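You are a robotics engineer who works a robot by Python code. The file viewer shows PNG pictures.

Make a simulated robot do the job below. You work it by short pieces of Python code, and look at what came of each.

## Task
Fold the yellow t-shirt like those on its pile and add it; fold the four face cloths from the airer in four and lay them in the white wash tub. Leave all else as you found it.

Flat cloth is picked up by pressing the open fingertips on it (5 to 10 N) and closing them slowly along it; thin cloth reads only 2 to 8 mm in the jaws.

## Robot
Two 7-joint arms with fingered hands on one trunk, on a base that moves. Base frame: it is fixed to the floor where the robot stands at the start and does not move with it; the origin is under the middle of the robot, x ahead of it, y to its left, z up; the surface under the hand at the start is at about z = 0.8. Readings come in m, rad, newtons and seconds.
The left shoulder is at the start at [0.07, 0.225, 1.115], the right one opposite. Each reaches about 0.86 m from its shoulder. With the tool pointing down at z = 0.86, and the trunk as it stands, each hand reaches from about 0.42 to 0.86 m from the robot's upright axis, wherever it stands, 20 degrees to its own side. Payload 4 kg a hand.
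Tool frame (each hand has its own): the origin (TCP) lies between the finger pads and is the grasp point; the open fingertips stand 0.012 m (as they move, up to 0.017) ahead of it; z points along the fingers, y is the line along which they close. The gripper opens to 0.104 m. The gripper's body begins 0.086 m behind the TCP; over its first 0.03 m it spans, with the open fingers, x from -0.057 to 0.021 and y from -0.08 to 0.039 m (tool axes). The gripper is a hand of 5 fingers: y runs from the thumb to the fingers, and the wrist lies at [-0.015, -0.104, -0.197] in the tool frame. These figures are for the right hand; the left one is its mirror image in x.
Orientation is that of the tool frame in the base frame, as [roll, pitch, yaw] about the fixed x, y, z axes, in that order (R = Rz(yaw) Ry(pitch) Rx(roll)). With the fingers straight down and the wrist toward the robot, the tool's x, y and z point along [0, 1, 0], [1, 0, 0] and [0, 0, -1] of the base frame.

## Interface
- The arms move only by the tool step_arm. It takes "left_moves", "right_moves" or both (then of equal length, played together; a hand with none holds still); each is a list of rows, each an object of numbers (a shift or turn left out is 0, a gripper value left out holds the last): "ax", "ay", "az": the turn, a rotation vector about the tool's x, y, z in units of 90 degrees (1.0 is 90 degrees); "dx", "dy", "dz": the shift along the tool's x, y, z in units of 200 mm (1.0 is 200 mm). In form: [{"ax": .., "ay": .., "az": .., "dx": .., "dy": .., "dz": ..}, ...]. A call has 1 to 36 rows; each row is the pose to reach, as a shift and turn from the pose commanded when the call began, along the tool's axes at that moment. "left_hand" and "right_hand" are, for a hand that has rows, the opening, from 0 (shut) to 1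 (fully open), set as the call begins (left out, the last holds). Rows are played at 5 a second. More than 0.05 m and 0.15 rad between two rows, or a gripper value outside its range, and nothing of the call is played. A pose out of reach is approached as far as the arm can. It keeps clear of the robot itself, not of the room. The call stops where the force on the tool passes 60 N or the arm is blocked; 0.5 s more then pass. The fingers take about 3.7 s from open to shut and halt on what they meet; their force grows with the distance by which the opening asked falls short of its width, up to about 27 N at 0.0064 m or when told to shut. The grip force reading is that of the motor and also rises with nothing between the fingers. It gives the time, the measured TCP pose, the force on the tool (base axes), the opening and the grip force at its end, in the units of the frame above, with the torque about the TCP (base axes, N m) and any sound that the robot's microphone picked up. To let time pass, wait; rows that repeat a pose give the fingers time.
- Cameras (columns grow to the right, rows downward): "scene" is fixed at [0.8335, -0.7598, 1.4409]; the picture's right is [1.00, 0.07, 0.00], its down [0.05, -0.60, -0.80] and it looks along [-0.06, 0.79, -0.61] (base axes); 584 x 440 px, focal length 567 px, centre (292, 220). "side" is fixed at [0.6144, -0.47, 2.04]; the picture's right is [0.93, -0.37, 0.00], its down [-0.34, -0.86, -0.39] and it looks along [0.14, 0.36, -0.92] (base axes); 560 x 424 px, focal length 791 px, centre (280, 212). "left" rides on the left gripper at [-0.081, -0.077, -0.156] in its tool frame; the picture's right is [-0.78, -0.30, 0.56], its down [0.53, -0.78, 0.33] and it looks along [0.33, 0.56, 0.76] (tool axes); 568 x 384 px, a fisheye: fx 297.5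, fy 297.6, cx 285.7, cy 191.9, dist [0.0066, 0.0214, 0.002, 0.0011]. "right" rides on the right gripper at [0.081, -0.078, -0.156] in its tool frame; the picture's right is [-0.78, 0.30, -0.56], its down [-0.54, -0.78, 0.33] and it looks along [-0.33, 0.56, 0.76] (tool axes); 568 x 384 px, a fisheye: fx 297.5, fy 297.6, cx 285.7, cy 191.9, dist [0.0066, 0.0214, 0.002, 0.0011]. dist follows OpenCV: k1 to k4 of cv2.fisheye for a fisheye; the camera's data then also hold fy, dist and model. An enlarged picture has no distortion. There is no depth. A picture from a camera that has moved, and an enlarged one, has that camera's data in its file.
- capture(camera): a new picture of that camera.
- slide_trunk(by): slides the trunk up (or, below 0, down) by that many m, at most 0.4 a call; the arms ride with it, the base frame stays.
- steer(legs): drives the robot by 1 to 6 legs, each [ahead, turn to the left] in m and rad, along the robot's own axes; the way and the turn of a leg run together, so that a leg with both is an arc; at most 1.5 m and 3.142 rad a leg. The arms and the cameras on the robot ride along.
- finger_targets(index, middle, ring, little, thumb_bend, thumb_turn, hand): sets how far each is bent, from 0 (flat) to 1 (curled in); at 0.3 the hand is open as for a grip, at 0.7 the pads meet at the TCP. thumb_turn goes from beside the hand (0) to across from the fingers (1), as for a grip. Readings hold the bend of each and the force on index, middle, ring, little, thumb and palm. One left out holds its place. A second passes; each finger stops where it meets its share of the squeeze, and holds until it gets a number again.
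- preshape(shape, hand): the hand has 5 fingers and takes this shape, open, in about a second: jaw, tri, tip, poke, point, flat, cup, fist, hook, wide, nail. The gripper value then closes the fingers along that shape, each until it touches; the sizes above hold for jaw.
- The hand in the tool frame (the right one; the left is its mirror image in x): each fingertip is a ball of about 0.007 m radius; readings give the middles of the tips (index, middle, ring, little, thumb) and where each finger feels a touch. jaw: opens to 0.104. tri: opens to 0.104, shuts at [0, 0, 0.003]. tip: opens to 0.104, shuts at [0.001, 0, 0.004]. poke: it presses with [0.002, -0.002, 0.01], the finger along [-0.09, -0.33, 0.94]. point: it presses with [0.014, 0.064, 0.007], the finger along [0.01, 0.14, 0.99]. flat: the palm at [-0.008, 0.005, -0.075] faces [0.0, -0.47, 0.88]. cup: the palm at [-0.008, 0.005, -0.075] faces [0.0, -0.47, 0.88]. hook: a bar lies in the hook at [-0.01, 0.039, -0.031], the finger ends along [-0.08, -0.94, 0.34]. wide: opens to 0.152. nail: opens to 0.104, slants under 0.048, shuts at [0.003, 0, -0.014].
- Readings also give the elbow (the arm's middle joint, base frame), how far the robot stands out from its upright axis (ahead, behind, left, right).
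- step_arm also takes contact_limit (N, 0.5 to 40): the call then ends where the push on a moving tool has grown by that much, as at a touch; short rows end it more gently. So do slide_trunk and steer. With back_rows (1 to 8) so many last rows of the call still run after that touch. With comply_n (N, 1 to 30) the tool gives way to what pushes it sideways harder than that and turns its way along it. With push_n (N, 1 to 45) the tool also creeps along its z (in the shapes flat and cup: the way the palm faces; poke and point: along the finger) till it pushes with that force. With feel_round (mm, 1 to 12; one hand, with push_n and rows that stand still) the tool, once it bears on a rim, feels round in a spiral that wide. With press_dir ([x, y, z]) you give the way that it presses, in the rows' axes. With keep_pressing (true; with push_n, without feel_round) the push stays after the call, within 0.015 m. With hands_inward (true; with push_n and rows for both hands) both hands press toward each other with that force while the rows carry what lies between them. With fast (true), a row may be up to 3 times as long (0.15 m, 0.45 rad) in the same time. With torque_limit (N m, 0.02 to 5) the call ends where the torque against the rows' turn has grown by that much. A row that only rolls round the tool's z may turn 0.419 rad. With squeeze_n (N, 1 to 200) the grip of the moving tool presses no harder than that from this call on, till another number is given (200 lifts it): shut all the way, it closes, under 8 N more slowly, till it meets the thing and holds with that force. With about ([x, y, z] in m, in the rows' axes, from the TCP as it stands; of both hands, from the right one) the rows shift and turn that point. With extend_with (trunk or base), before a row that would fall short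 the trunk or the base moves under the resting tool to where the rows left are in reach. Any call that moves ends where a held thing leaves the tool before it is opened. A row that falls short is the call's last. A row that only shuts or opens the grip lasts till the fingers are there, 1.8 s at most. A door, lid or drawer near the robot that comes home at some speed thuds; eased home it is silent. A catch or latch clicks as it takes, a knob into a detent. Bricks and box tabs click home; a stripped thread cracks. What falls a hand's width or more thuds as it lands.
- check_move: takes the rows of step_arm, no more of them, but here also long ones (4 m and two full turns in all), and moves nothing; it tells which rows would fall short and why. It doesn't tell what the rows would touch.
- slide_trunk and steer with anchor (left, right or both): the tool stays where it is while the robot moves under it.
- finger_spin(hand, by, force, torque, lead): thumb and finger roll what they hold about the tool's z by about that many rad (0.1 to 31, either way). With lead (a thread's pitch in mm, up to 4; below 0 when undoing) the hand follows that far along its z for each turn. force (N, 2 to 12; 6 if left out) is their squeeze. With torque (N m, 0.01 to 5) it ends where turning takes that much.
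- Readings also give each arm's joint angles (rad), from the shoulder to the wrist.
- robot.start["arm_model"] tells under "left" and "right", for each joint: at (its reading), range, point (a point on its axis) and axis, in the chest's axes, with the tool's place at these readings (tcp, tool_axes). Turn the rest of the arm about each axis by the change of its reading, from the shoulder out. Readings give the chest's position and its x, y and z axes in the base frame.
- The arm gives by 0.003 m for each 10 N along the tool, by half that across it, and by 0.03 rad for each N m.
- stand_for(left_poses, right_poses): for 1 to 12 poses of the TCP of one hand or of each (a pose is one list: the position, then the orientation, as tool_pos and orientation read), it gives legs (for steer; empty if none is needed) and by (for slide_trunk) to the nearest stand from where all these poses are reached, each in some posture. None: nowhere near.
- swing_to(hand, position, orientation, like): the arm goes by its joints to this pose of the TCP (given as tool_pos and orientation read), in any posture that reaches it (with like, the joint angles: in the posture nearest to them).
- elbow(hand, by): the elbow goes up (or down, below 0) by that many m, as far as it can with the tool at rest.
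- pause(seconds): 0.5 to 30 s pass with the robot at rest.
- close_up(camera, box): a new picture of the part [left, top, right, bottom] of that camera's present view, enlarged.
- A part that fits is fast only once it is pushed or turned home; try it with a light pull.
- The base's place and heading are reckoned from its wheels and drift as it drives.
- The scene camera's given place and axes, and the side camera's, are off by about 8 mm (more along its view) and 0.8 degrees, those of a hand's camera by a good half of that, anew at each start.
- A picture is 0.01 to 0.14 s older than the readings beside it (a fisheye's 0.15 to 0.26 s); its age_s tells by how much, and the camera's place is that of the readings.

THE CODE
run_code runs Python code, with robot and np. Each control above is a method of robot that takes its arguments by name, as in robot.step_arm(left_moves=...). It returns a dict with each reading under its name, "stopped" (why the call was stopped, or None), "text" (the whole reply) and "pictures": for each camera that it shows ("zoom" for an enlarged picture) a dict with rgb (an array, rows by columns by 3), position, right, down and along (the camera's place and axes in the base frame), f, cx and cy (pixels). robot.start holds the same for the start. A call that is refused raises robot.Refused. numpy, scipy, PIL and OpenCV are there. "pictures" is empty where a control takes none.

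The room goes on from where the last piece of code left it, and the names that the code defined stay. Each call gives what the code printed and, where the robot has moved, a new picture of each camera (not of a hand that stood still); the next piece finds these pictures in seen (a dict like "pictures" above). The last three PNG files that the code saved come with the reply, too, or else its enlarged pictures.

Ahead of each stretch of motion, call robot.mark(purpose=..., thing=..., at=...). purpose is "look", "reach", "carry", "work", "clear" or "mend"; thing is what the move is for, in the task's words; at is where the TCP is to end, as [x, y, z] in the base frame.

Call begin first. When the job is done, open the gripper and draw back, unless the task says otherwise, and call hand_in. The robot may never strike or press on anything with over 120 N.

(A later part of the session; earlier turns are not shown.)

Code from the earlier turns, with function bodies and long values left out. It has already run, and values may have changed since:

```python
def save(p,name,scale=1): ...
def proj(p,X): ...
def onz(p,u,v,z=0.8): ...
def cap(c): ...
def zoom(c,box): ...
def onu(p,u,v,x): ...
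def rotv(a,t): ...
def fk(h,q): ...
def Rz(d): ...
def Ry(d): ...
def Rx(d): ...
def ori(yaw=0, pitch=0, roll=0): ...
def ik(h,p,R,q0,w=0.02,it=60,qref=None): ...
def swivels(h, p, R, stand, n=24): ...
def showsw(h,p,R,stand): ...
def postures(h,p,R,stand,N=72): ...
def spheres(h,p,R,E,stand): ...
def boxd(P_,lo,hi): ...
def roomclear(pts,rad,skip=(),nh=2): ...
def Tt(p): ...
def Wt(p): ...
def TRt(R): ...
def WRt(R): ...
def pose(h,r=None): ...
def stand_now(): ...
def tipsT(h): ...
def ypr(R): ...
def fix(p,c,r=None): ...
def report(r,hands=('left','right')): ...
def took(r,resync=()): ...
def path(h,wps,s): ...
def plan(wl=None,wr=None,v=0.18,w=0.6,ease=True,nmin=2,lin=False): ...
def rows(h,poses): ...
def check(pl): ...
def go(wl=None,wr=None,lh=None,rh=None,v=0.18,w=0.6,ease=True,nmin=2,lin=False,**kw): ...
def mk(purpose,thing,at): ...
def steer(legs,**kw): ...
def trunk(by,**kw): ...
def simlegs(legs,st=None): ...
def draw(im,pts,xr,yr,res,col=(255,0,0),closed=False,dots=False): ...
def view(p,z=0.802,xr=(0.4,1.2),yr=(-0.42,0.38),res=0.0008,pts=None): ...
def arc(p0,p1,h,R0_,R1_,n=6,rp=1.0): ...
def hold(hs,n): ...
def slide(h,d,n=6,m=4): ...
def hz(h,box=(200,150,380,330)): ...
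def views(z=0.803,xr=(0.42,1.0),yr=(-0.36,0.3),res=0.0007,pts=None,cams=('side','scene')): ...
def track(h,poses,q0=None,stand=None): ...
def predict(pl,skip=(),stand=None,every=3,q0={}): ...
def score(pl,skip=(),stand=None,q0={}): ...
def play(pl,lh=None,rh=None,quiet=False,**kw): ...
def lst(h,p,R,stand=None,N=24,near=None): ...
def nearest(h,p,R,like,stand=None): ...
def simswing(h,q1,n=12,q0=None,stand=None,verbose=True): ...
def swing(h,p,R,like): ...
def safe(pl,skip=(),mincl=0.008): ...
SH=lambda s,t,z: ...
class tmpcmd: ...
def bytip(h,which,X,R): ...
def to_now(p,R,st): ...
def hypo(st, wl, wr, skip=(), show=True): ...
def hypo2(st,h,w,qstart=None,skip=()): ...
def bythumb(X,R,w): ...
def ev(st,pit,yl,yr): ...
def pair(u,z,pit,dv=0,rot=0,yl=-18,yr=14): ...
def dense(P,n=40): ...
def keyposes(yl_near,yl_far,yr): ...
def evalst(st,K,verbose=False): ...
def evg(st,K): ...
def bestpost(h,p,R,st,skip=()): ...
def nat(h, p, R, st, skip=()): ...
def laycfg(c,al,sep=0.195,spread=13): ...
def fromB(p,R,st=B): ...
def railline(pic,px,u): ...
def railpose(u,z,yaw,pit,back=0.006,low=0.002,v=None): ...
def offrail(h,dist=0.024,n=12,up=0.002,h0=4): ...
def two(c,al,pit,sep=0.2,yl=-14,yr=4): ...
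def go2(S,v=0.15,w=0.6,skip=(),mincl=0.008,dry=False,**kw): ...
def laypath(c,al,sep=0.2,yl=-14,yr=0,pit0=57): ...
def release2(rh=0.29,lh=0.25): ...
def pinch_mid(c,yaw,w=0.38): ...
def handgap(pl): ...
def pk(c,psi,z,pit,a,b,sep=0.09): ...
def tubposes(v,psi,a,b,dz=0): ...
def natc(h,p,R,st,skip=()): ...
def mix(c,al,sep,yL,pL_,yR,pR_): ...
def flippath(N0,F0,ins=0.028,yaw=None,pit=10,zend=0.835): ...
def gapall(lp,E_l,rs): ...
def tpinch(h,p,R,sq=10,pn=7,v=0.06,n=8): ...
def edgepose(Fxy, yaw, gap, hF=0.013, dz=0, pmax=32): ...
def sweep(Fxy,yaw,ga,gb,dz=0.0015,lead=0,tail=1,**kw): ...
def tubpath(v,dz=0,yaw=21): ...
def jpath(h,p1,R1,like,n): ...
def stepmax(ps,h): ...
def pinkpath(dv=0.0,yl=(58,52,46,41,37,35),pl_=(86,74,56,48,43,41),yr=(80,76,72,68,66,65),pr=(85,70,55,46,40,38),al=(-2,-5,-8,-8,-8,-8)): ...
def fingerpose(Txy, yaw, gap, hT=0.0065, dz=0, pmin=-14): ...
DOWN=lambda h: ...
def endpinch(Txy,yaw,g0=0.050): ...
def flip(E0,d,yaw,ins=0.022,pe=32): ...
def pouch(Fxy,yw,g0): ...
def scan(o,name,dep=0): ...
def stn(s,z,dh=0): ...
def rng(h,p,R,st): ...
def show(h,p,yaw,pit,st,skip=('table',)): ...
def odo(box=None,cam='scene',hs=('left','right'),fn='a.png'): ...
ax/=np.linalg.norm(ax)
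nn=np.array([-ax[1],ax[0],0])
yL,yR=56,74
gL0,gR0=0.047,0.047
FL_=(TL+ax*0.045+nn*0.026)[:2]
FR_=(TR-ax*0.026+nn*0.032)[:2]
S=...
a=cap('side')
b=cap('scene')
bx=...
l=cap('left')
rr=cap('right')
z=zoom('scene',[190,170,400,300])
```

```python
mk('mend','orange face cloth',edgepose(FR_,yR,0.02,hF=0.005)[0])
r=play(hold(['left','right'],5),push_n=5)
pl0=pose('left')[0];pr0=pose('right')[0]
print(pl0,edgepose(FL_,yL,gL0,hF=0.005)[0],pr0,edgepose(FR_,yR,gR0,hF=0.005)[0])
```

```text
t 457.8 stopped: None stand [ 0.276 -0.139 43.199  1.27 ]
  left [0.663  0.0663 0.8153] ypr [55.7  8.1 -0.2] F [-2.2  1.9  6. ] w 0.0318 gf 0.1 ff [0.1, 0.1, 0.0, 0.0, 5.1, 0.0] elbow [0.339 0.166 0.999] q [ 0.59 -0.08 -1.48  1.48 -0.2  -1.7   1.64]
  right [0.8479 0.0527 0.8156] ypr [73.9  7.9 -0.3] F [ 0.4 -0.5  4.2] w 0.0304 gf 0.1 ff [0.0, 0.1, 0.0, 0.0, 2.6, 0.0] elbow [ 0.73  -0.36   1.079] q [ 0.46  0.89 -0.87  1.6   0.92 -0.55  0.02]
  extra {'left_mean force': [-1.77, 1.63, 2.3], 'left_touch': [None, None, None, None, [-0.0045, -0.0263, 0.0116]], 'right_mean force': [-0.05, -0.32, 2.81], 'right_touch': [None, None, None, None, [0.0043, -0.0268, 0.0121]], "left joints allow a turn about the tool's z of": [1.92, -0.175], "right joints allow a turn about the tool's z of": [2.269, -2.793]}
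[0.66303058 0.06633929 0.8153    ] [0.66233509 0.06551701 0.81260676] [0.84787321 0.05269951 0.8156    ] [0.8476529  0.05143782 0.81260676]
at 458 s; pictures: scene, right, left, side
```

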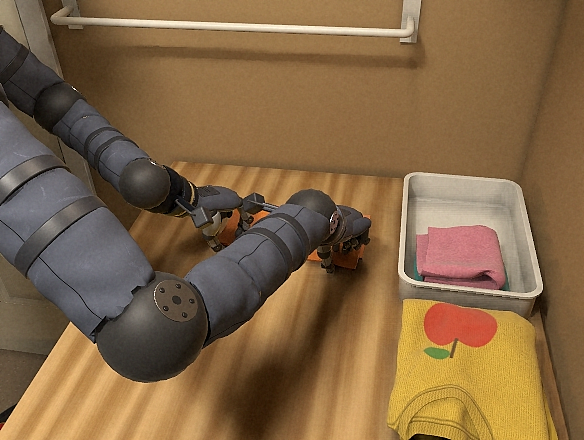

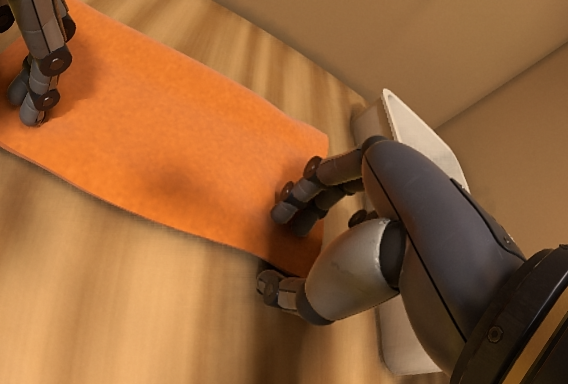

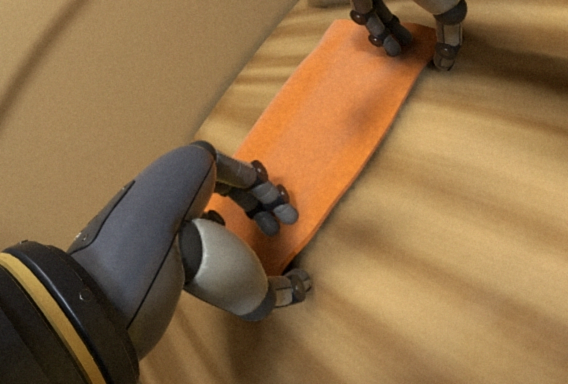

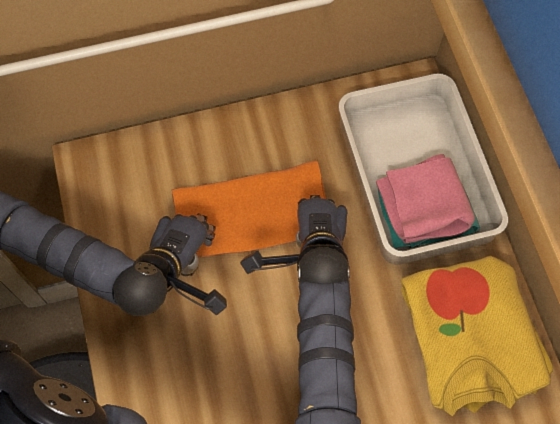

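```python
gs=list(np.linspace(0.047,0.020,6)[1:])+[0.020]*4
def ep(F,y,g,dz=0): return edgepose(F,y,g,hF=0.005,dz=dz)
PL={'left':[ep(FL_,yL,g,dz=0.0008*(g-0.02)/0.027) for g in gs],'right':[ep(FR_,yR,g,dz=0.0008*(g-0.02)/0.027) for g in gs]}
print(score(PL,('table',)))
r=play(PL,lh=0,rh=0,push_n=5,squeeze_n=10,press_dir=DOWN('right'))
pL_,RL_=pose('left');pR_,RR_=pose('right')
mk('mend','orange face cloth',pR_+nn*0.012+[0,0,0.028])
r=go([(pL_+nn*0.012+[0,0,0.028],RL_)],[(pR_+nn*0.012+[0,0,0.028],RR_)],v=0.06)
l=cap('left');rr=cap('right')
save(l,'l.png',2);save(rr,'r.png',2)
z=zoom('scene',[190,170,400,300]);save(z,'z.png',2)
```

```text
{'left': ((0.081, 'rail4'), 'err 0.000', 'dq 0.06', 'lim 0.31', array([0.34, 0.16, 1.  ]), array([ 0.59, -0.09, -1.58,  1.41, -0.37, -1.7 ,  1.73])), 'right': ((0.053, 'tub15'), 'err 0.000', 'dq 0.11', 'lim 0.92', array([ 0.72, -0.37,  1.07]), array([ 0.39,  0.89, -0.87,  1.56,  0.97, -0.28, -0.06]))}
t 460.1 stopped: None stand [ 0.276 -0.139 43.199  1.27 ]
  left [0.6702 0.0763 0.8167] ypr [56.  19.2 -0.3] F [-0.2  0.6  3.4] w 0.0 gf 9.9 ff [0.0, 0.0, 0.0, 0.1, 0.2, 0.0] elbow [0.34  0.162 0.998] q [ 0.59 -0.09 -1.57  1.43 -0.38 -1.71  1.72]
  right [0.8511 0.0645 0.8175] ypr [74.1 19.2 -0.2] F [-0.9 -0.6  4.8] w 0.0 gf 10.1 ff [0.0, 0.0, 0.0, 0.0, 0.1, 0.0] elbow [ 0.721 -0.372  1.073] q [ 0.39  0.9  -0.86  1.58  0.96 -0.29 -0.05]
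  extra {'left_mean force': [-1.26, 0.52, 5.21], 'right_mean force': [-1.36, -0.52, 5.31], "left joints allow a turn about the tool's z of": [2.094, -0.175], "right joints allow a turn about the tool's z of": [1.396, 0.0]}
t 461.4 stopped: None stand [ 0.277 -0.138 43.207  1.27 ]
  left [0.6709 0.089  0.8449] ypr [56.1 19.3 -0.5] F [1.2 1.  1.2] w 0.0 gf 9.8 ff [0.0, 0.0, 0.0, 0.1, 0.1, 0.1] elbow [0.34  0.176 1.003] q [ 0.62 -0.06 -1.53  1.52 -0.36 -1.75  1.66]
  right [0.8524 0.0759 0.8444] ypr [74.1 19.1 -0.2] F [-2.  -1.3 -1.5] w 0.0 gf 9.5 ff [0.0, 0.0, 0.0, 0.0, 0.0, 0.0] elbow [ 0.723 -0.369  1.076] q [ 0.4   0.9  -0.81  1.64  0.92 -0.37  0.  ]
  extra {"left joints allow a turn about the tool's z of": [2.094, -0.175], "right joints allow a turn about the tool's z of": [1.571, 0.0]}
at 461 s; pictures: scene, right, left, side, l.png, r.png, z.png
```

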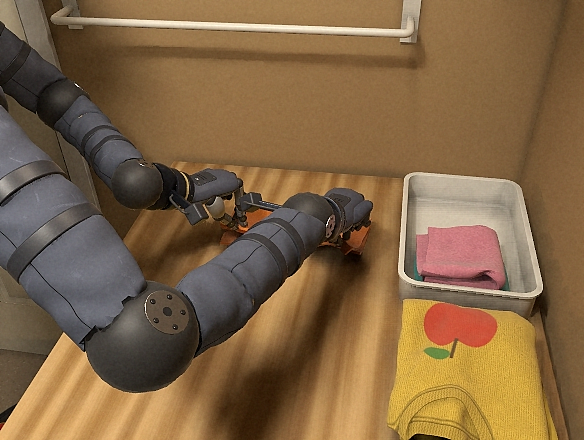

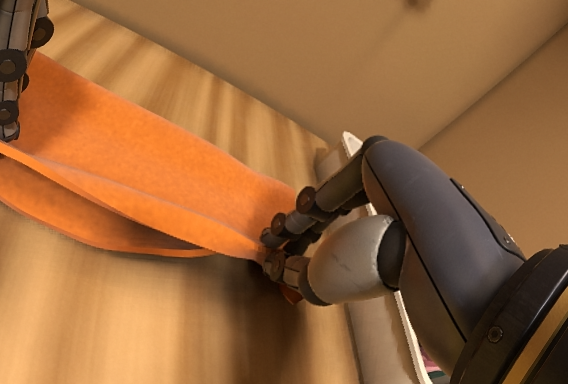

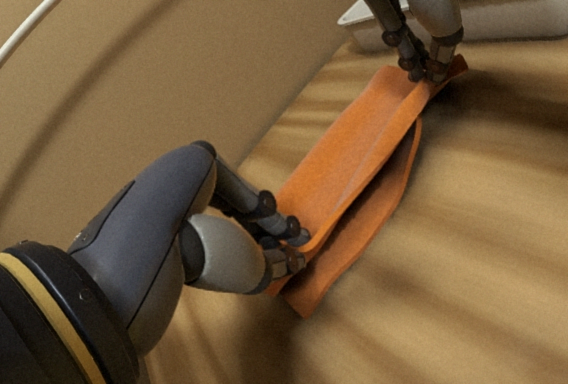

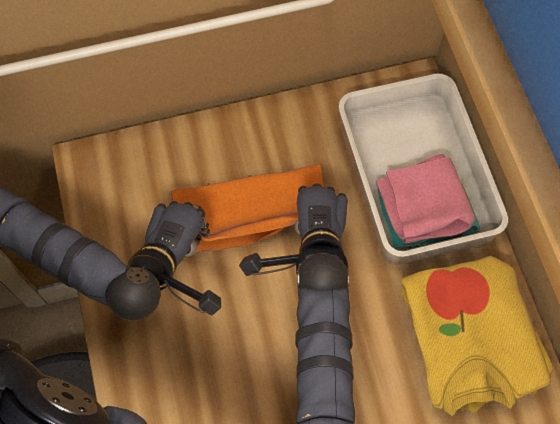

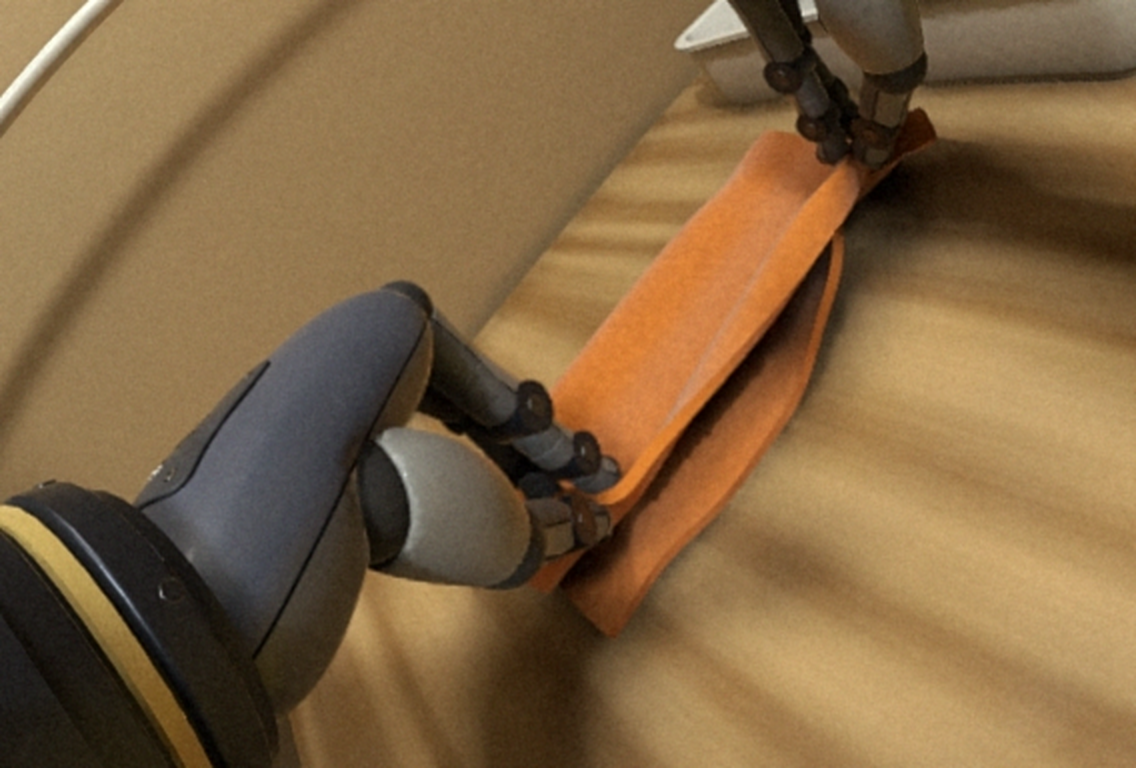

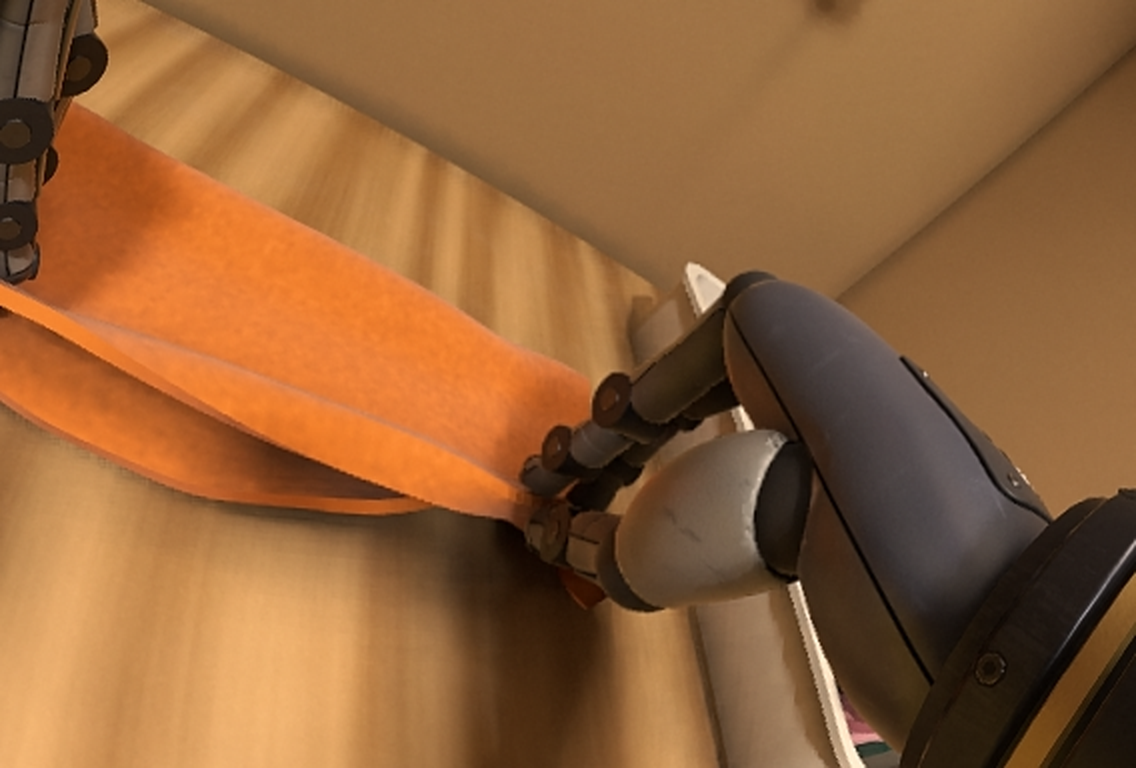

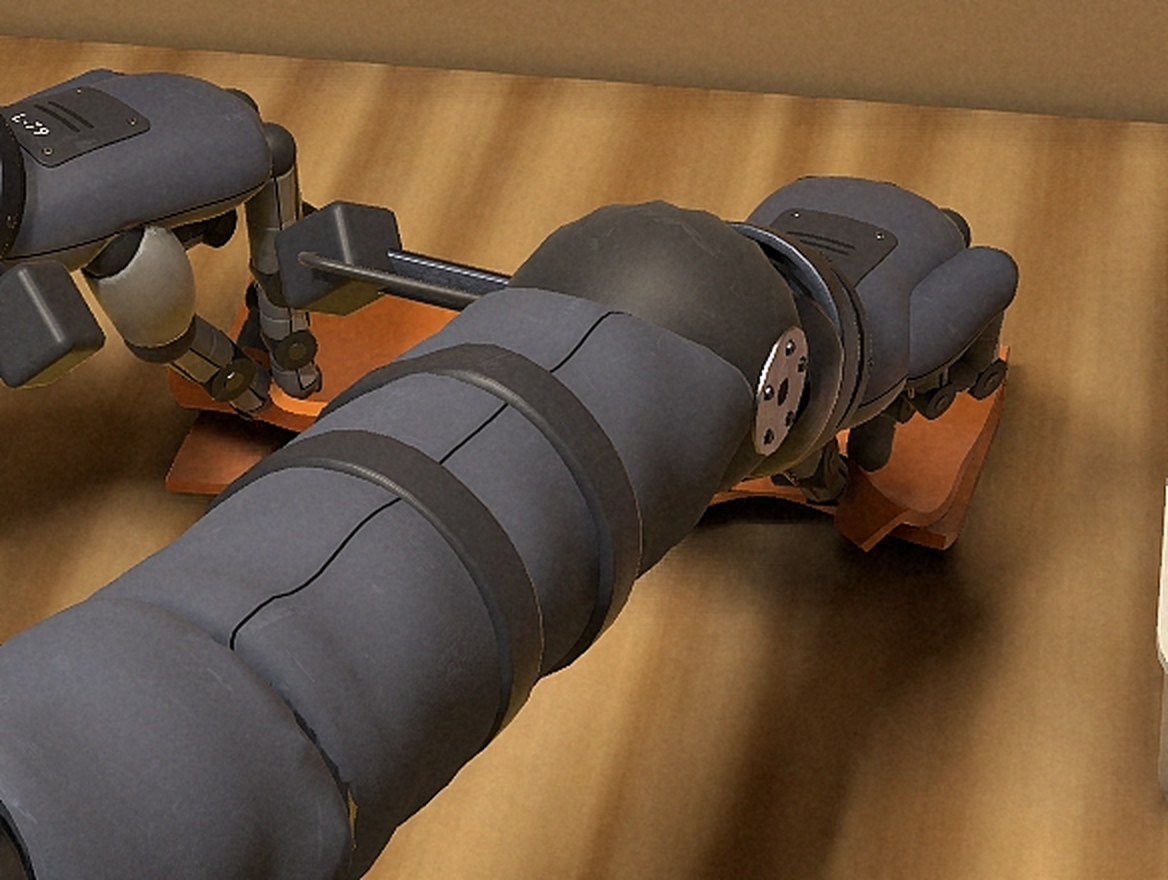

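```python
print('BL',onz(z,165/2,490/2,0.802).round(4),onz(l,612/2,637/2,0.802).round(4))
print('BR',onz(z,947/2,548/2,0.802).round(4))
for px in [(700,535),(800,405),(838,290)]: print(onz(l,px[0]/2,px[1]/2,0.802).round(4))
for px in [(0,402),(100,460),(200,497),(330,512),(420,508)]: print(onz(rr,px[0]/2,px[1]/2,0.802).round(4))
z1=zoom('left',[370,30,490,140]);save(z1,'z1.png',2)
z2=zoom('scene',[310,230,380,280]);save(z2,'z2.png',2)
z3=zoom('right',[190,200,350,320]);save(z3,'z3.png',2)
print(tipsT('right'))
```

```text
BL [0.6345 0.0748 0.802 ] [0.6365 0.0759 0.802 ]
BR [0.8834 0.0842 0.802 ]
[0.6848 0.0712 0.802 ]
[0.7451 0.0656 0.802 ]
[0.8011 0.0791 0.802 ]
[0.684  0.0709 0.802 ]
[0.7176 0.0656 0.802 ]
[0.7482 0.065  0.802 ]
[0.7882 0.0733 0.802 ]
[0.8197 0.0844 0.802 ]
[[0.84368316 0.08170299 0.84111817]
 [0.86265076 0.07820331 0.84107101]
 [0.86904141 0.04478478 0.9046715 ]
 [0.87954383 0.03753313 0.9085808 ]
 [0.85048587 0.06685809 0.83695502]]
at 461 s; pictures: z1.png, z2.png, z3.png
```

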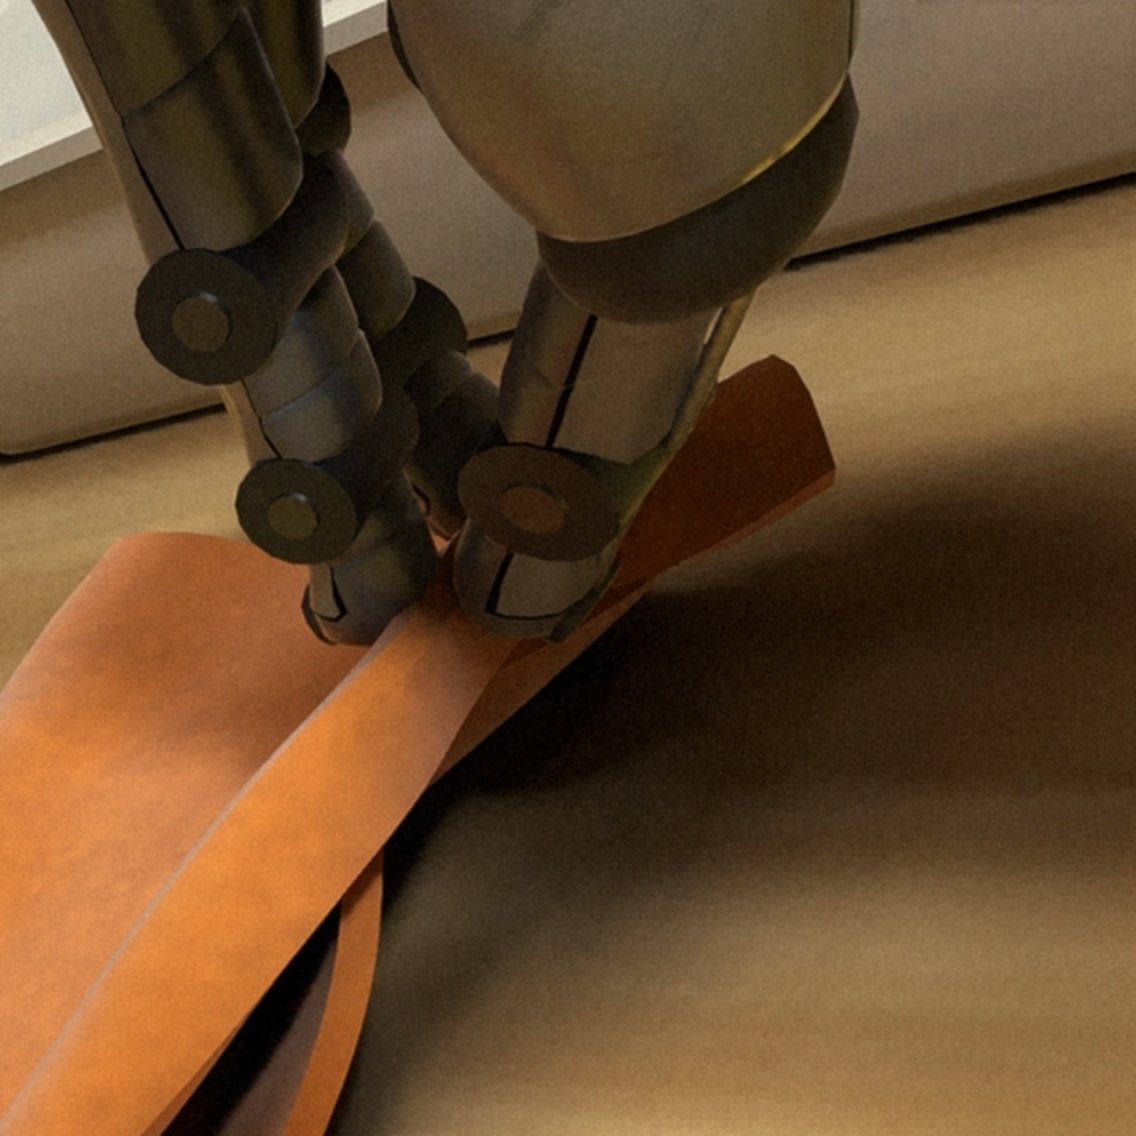

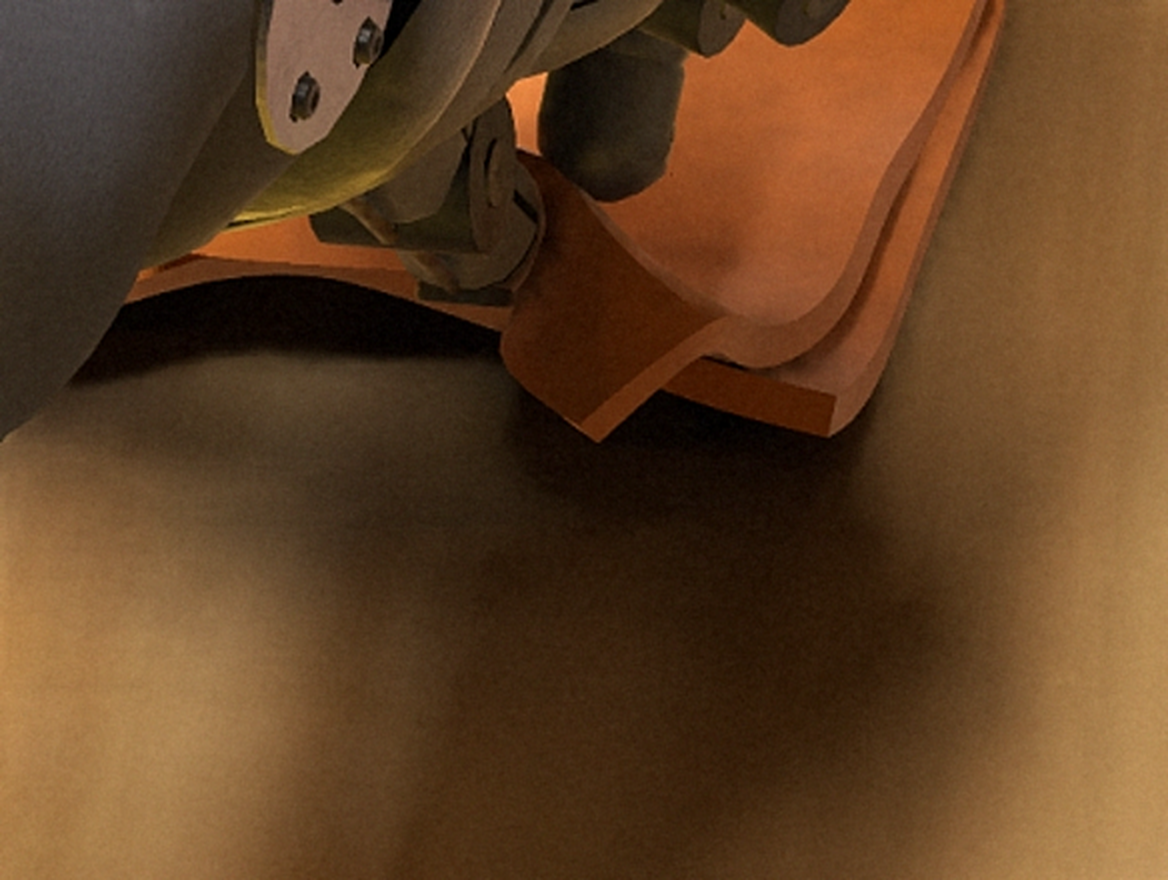

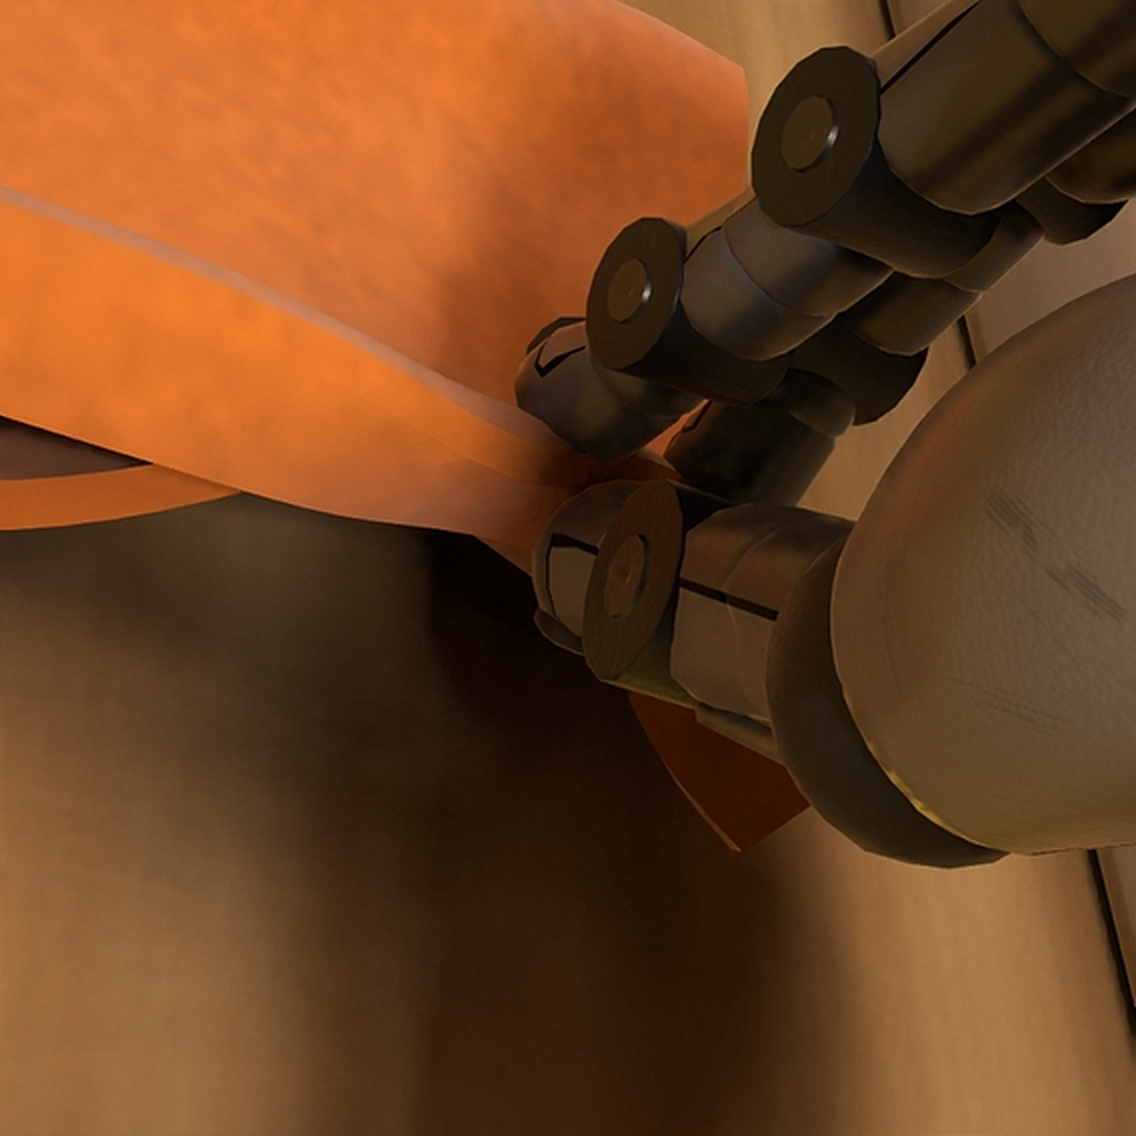

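```python
p0,R0_=ep(FR_,yR,0.02,dz=0.006)
FR2=np.array(FR_)-nn[:2]*0.016+ax[:2]*0.004
mk('mend','orange face cloth',ep(FR2,yR,0.047,dz=0.018)[0])
r=go(None,[(p0,R0_)],v=0.07,quiet=True,nmin=3)
PL=plan(None,[ep(FR_,yR,0.034,dz=0.008),ep(FR2,yR,0.047,dz=0.02)],v=0.04,w=0.3)
print(len(PL['right']))
r=play(PL,rh=0.30)
z1=zoom('left',[370,30,490,140]);save(z1,'z1.png',2)
z2=zoom('scene',[310,230,380,280]);save(z2,'z2.png',2)
rr=cap('right');save(rr,'r.png',2)
```

```text
7
t 464.1 stopped: None stand [ 0.277 -0.138 43.204  1.27 ]
  right [0.8502 0.0343 0.8305] ypr [74.   8.2 -0.1] F [-1.5  0.  -1.1] w 0.0329 gf 0.1 ff [0.0, 0.1, 0.1, 0.0, 0.1, 0.0] elbow [ 0.732 -0.379  1.094] q [ 0.44  0.96 -0.85  1.67  0.97 -0.55  0.02]
  extra {"right joints allow a turn about the tool's z of": [2.443, -2.967]}
at 464 s; pictures: scene, right, side, z1.png, z2.png, r.png
```

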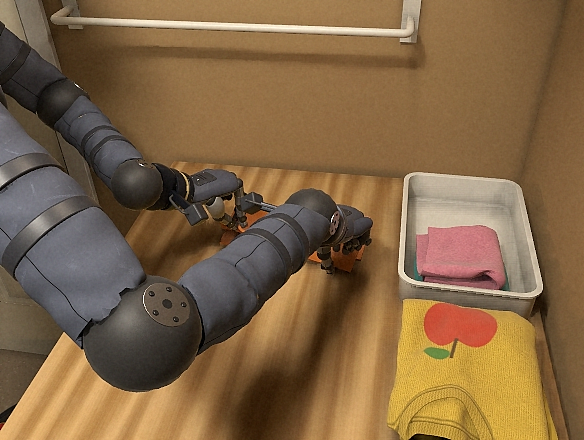

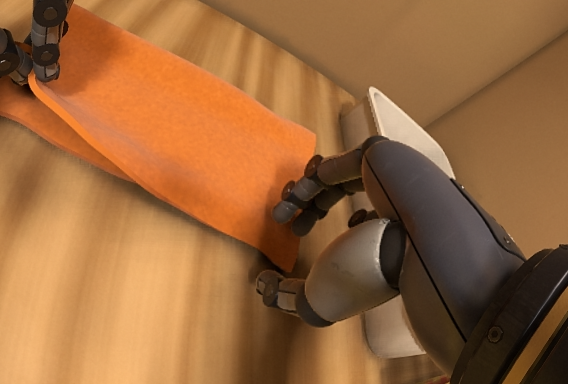

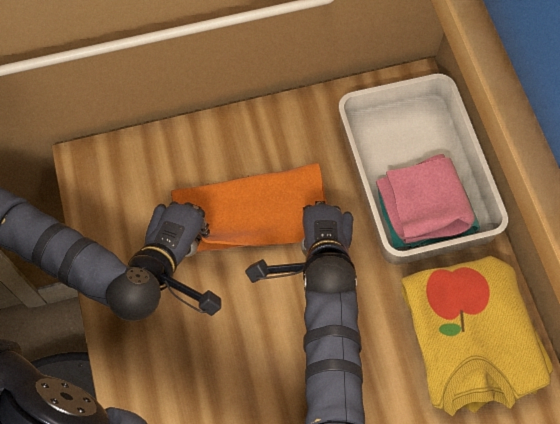

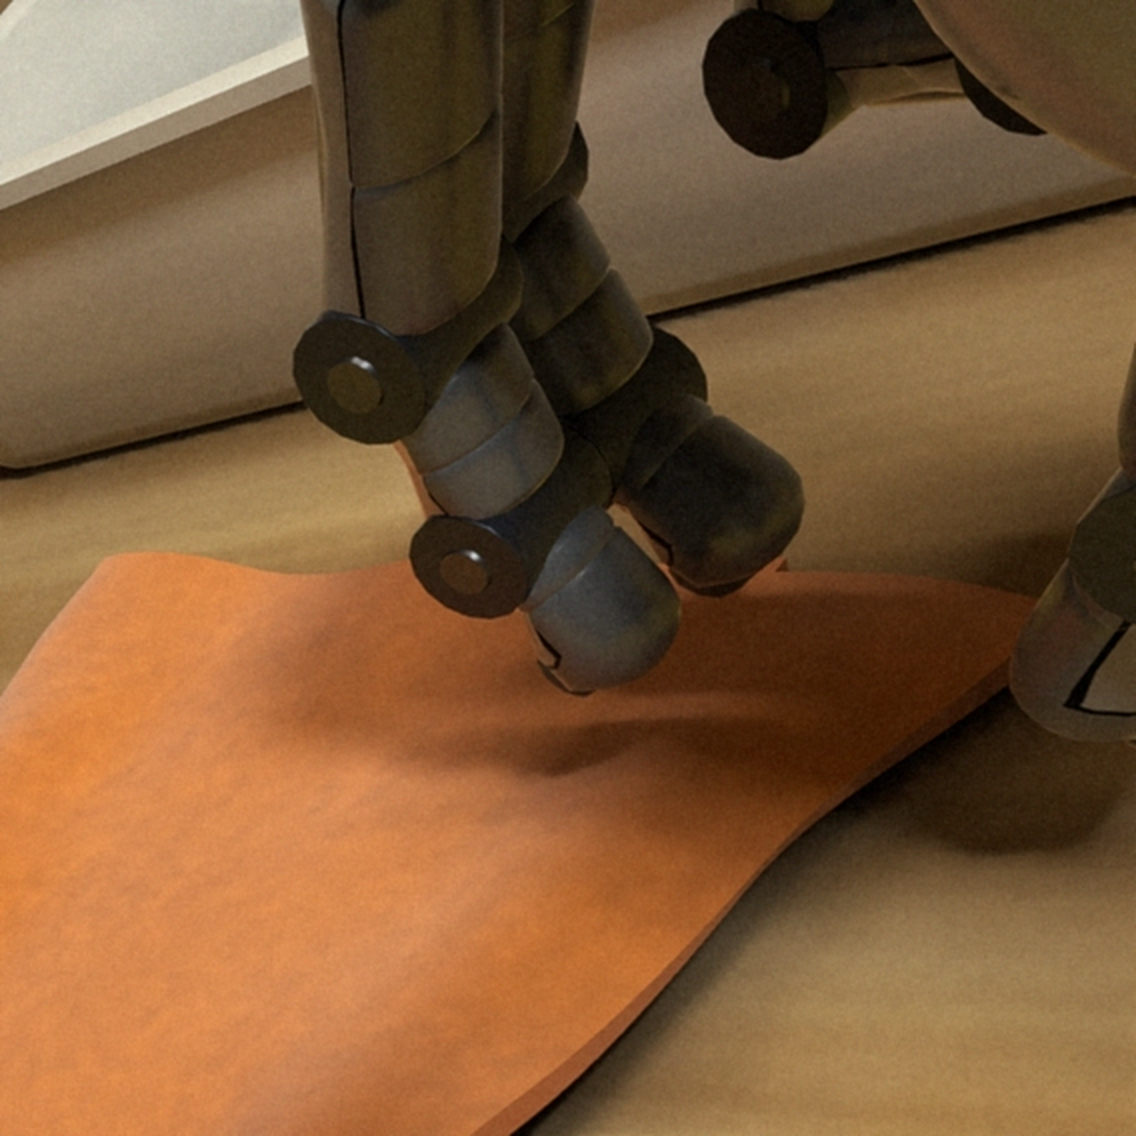

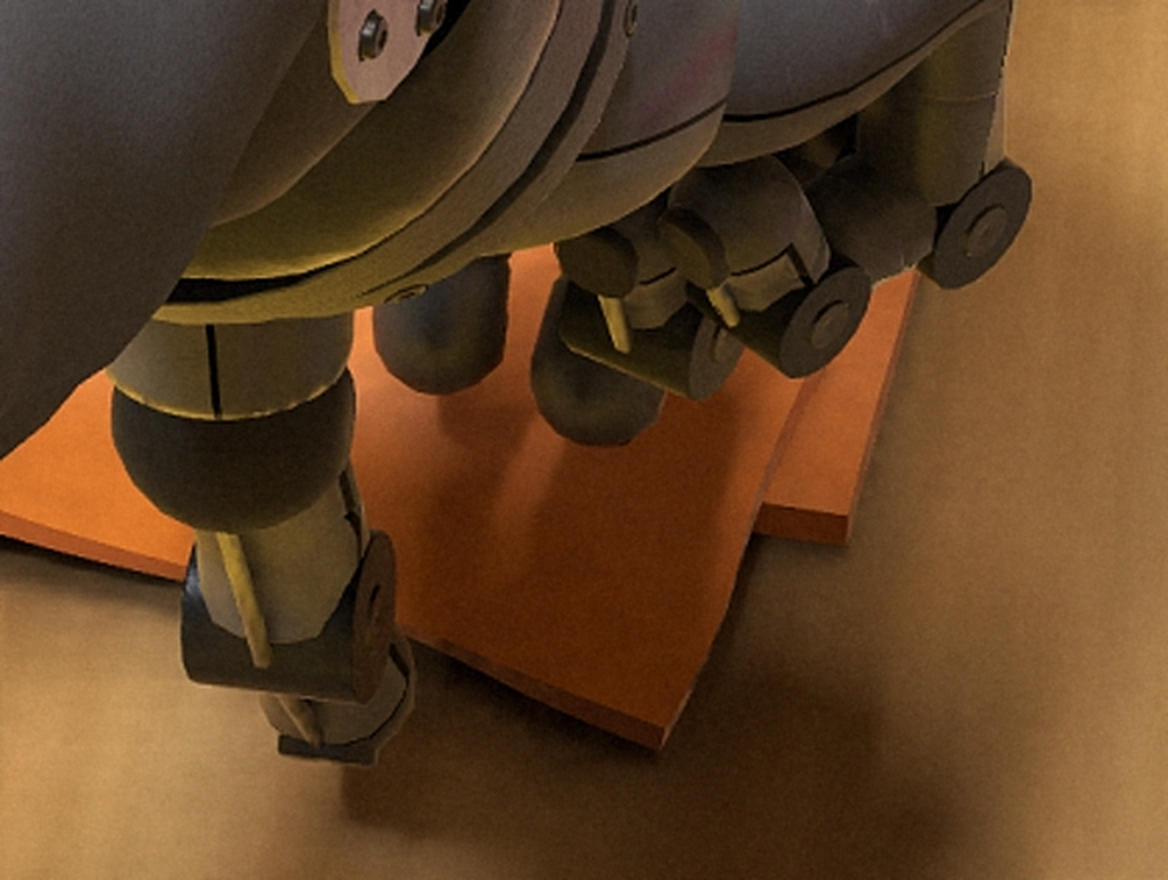

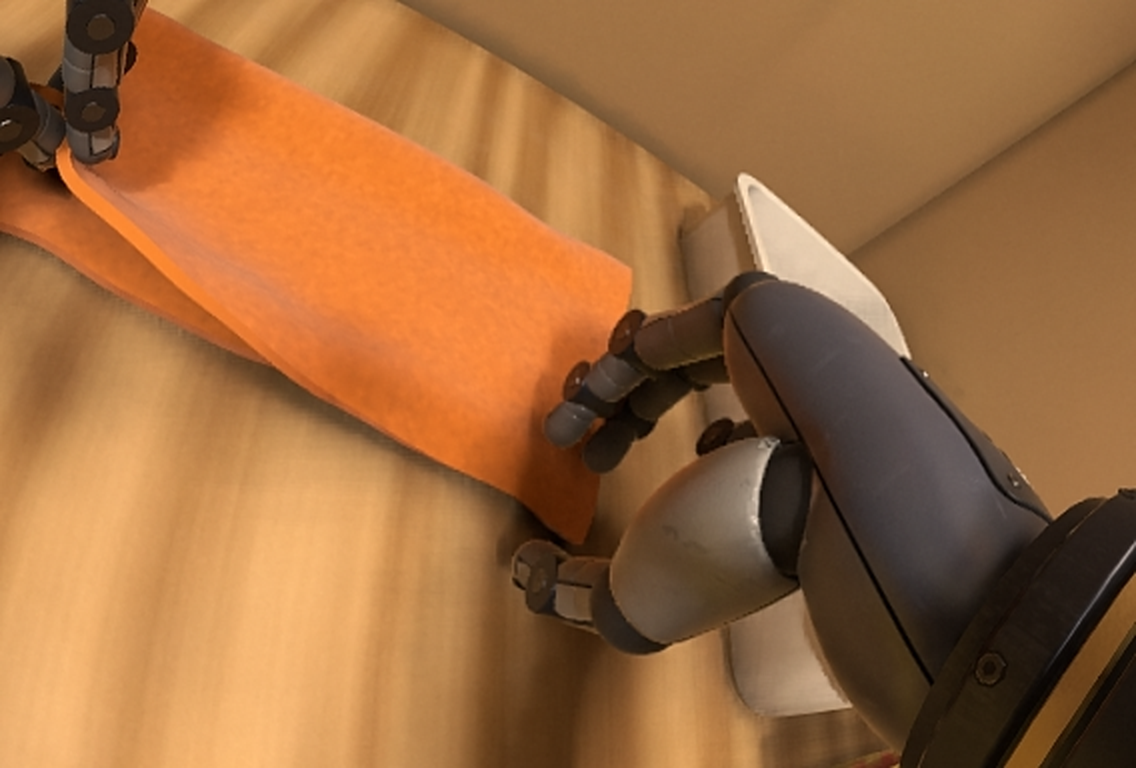

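```python
print('TR',onz(z2,662/2,748/2,0.7994).round(4),onz(rr,582/2,545/2,0.7994).round(4))
print('BR',onz(z2,847/2,543/2,0.7994).round(4))
for px in [(400,635),(185,580),(0,535)]: print(onz(z2,px[0]/2,px[1]/2,0.7994).round(4))
for px in [(520,500),(430,458),(330,402),(265,362)]: print(onz(rr,px[0]/2,px[1]/2,0.7994).round(4))
print(tipsT('right').round(4),FR2)
```

```text
TR [0.8697 0.036  0.7994] [0.8765 0.0317 0.7994]
BR [0.8856 0.0697 0.7994]
[0.8419 0.0487 0.7994]
[0.8193 0.0537 0.7994]
[0.7995 0.0577 0.7994]
[0.8488 0.0433 0.7994]
[0.8127 0.0493 0.7994]
[0.7755 0.0577 0.7994]
[0.7515 0.0636 0.7994]
[[0.8481 0.0593 0.8291]
 [0.8649 0.0533 0.8299]
 [0.8704 0.0127 0.8854]
 [0.8805 0.0082 0.8909]
 [0.8442 0.011  0.824 ]] [0.85670992 0.05810225]
at 464 s; pictures: none, as the robot has not moved
```

```python
yv=Rz(yR)[:,0]
F3=np.array([0.860,0.126,0])
def topF(g,z): return (np.array([F3[0],F3[1],z])-yv*g/2,ori(yR,1.5))
mk('mend','orange face cloth',topF(0.0155,0.819)[0])
PL=plan(None,[(np.array([0.8515,0.068,0.838]),ori(yR,5)),topF(0.047,0.834),topF(0.047,0.824)],v=0.08)
r=play(safe(PL,skip=('table',)),quiet=True)
r=play(hold(['right'],5),push_n=7)
zz=pose('right')[0][2]-0.003
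gs=list(np.linspace(0.047,0.0155,7)[1:])+[0.0155]*3
r=play({'right':[topF(g,zz) for g in gs]},rh=0,push_n=7,squeeze_n=10)
p,R=pose('right')
r=go(None,[(p+[0,0,0.02],R)],v=0.05,nmin=3)
z1=zoom('left',[330,20,490,160]);save(z1,'z1.png',2)
z2=zoom('scene',[300,210,390,280]);save(z2,'z2.png',2)
rr=cap('right');save(rr,'r.png',2)
```

```text
{'right': ((0.051, 'tub15'), 'err 0.000', 'dq 0.08', 'lim 0.85', array([ 0.74, -0.3 ,  1.07]), array([ 0.63,  0.73, -0.91,  1.47,  0.92, -0.77,  0.02]))}
t 467.2 stopped: None stand [ 0.276 -0.139 43.199  1.27 ]
  right [0.8533 0.1039 0.8175] ypr [74.   1.5  0. ] F [-1.4 -0.2  6. ] w 0.0294 gf 5.8 ff [0.1, 0.1, 0.1, 0.0, 0.1, 0.0] elbow [ 0.739 -0.295  1.067] q [ 0.62  0.72 -0.91  1.45  0.92 -0.76  0.  ]
  extra {'left_mean force': [0.45, 1.05, 0.99], 'right_mean force': [-0.97, 1.17, 2.97], "right joints allow a turn about the tool's z of": [2.967, -1.571]}
t 469.2 stopped: None stand [ 0.276 -0.139 43.204  1.27 ]
  right [0.8568 0.1186 0.8159] ypr [74.   1.5  0.1] F [-2.3 -3.7  7.5] w 0.0146 gf 9.8 ff [0.1, 0.0, 0.1, 0.0, 0.0, 0.0] elbow [ 0.739 -0.279  1.064] q [ 0.65  0.68 -0.92  1.39  0.92 -0.76 -0.02]
  extra {'left_mean force': [1.99, 1.16, 0.72], 'right_mean force': [-2.82, -3.16, 7.6], "right joints allow a turn about the tool's z of": [2.793, -1.396]}
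t 470.2 stopped: None stand [ 0.277 -0.138 43.215  1.27 ]
  right [0.8576 0.1189 0.8369] ypr [74.   1.4  0. ] F [-0.6  1.  -3.2] w 0.0141 gf 9.7 ff [0.0, 0.0, 0.1, 0.0, 0.0, 0.0] elbow [ 0.745 -0.282  1.071] q [ 0.67  0.7  -0.9   1.45  0.92 -0.81  0.01]
  extra {"right joints allow a turn about the tool's z of": [2.793, -1.571]}
at 470 s; pictures: scene, right, side, z1.png, z2.png, r.png
```

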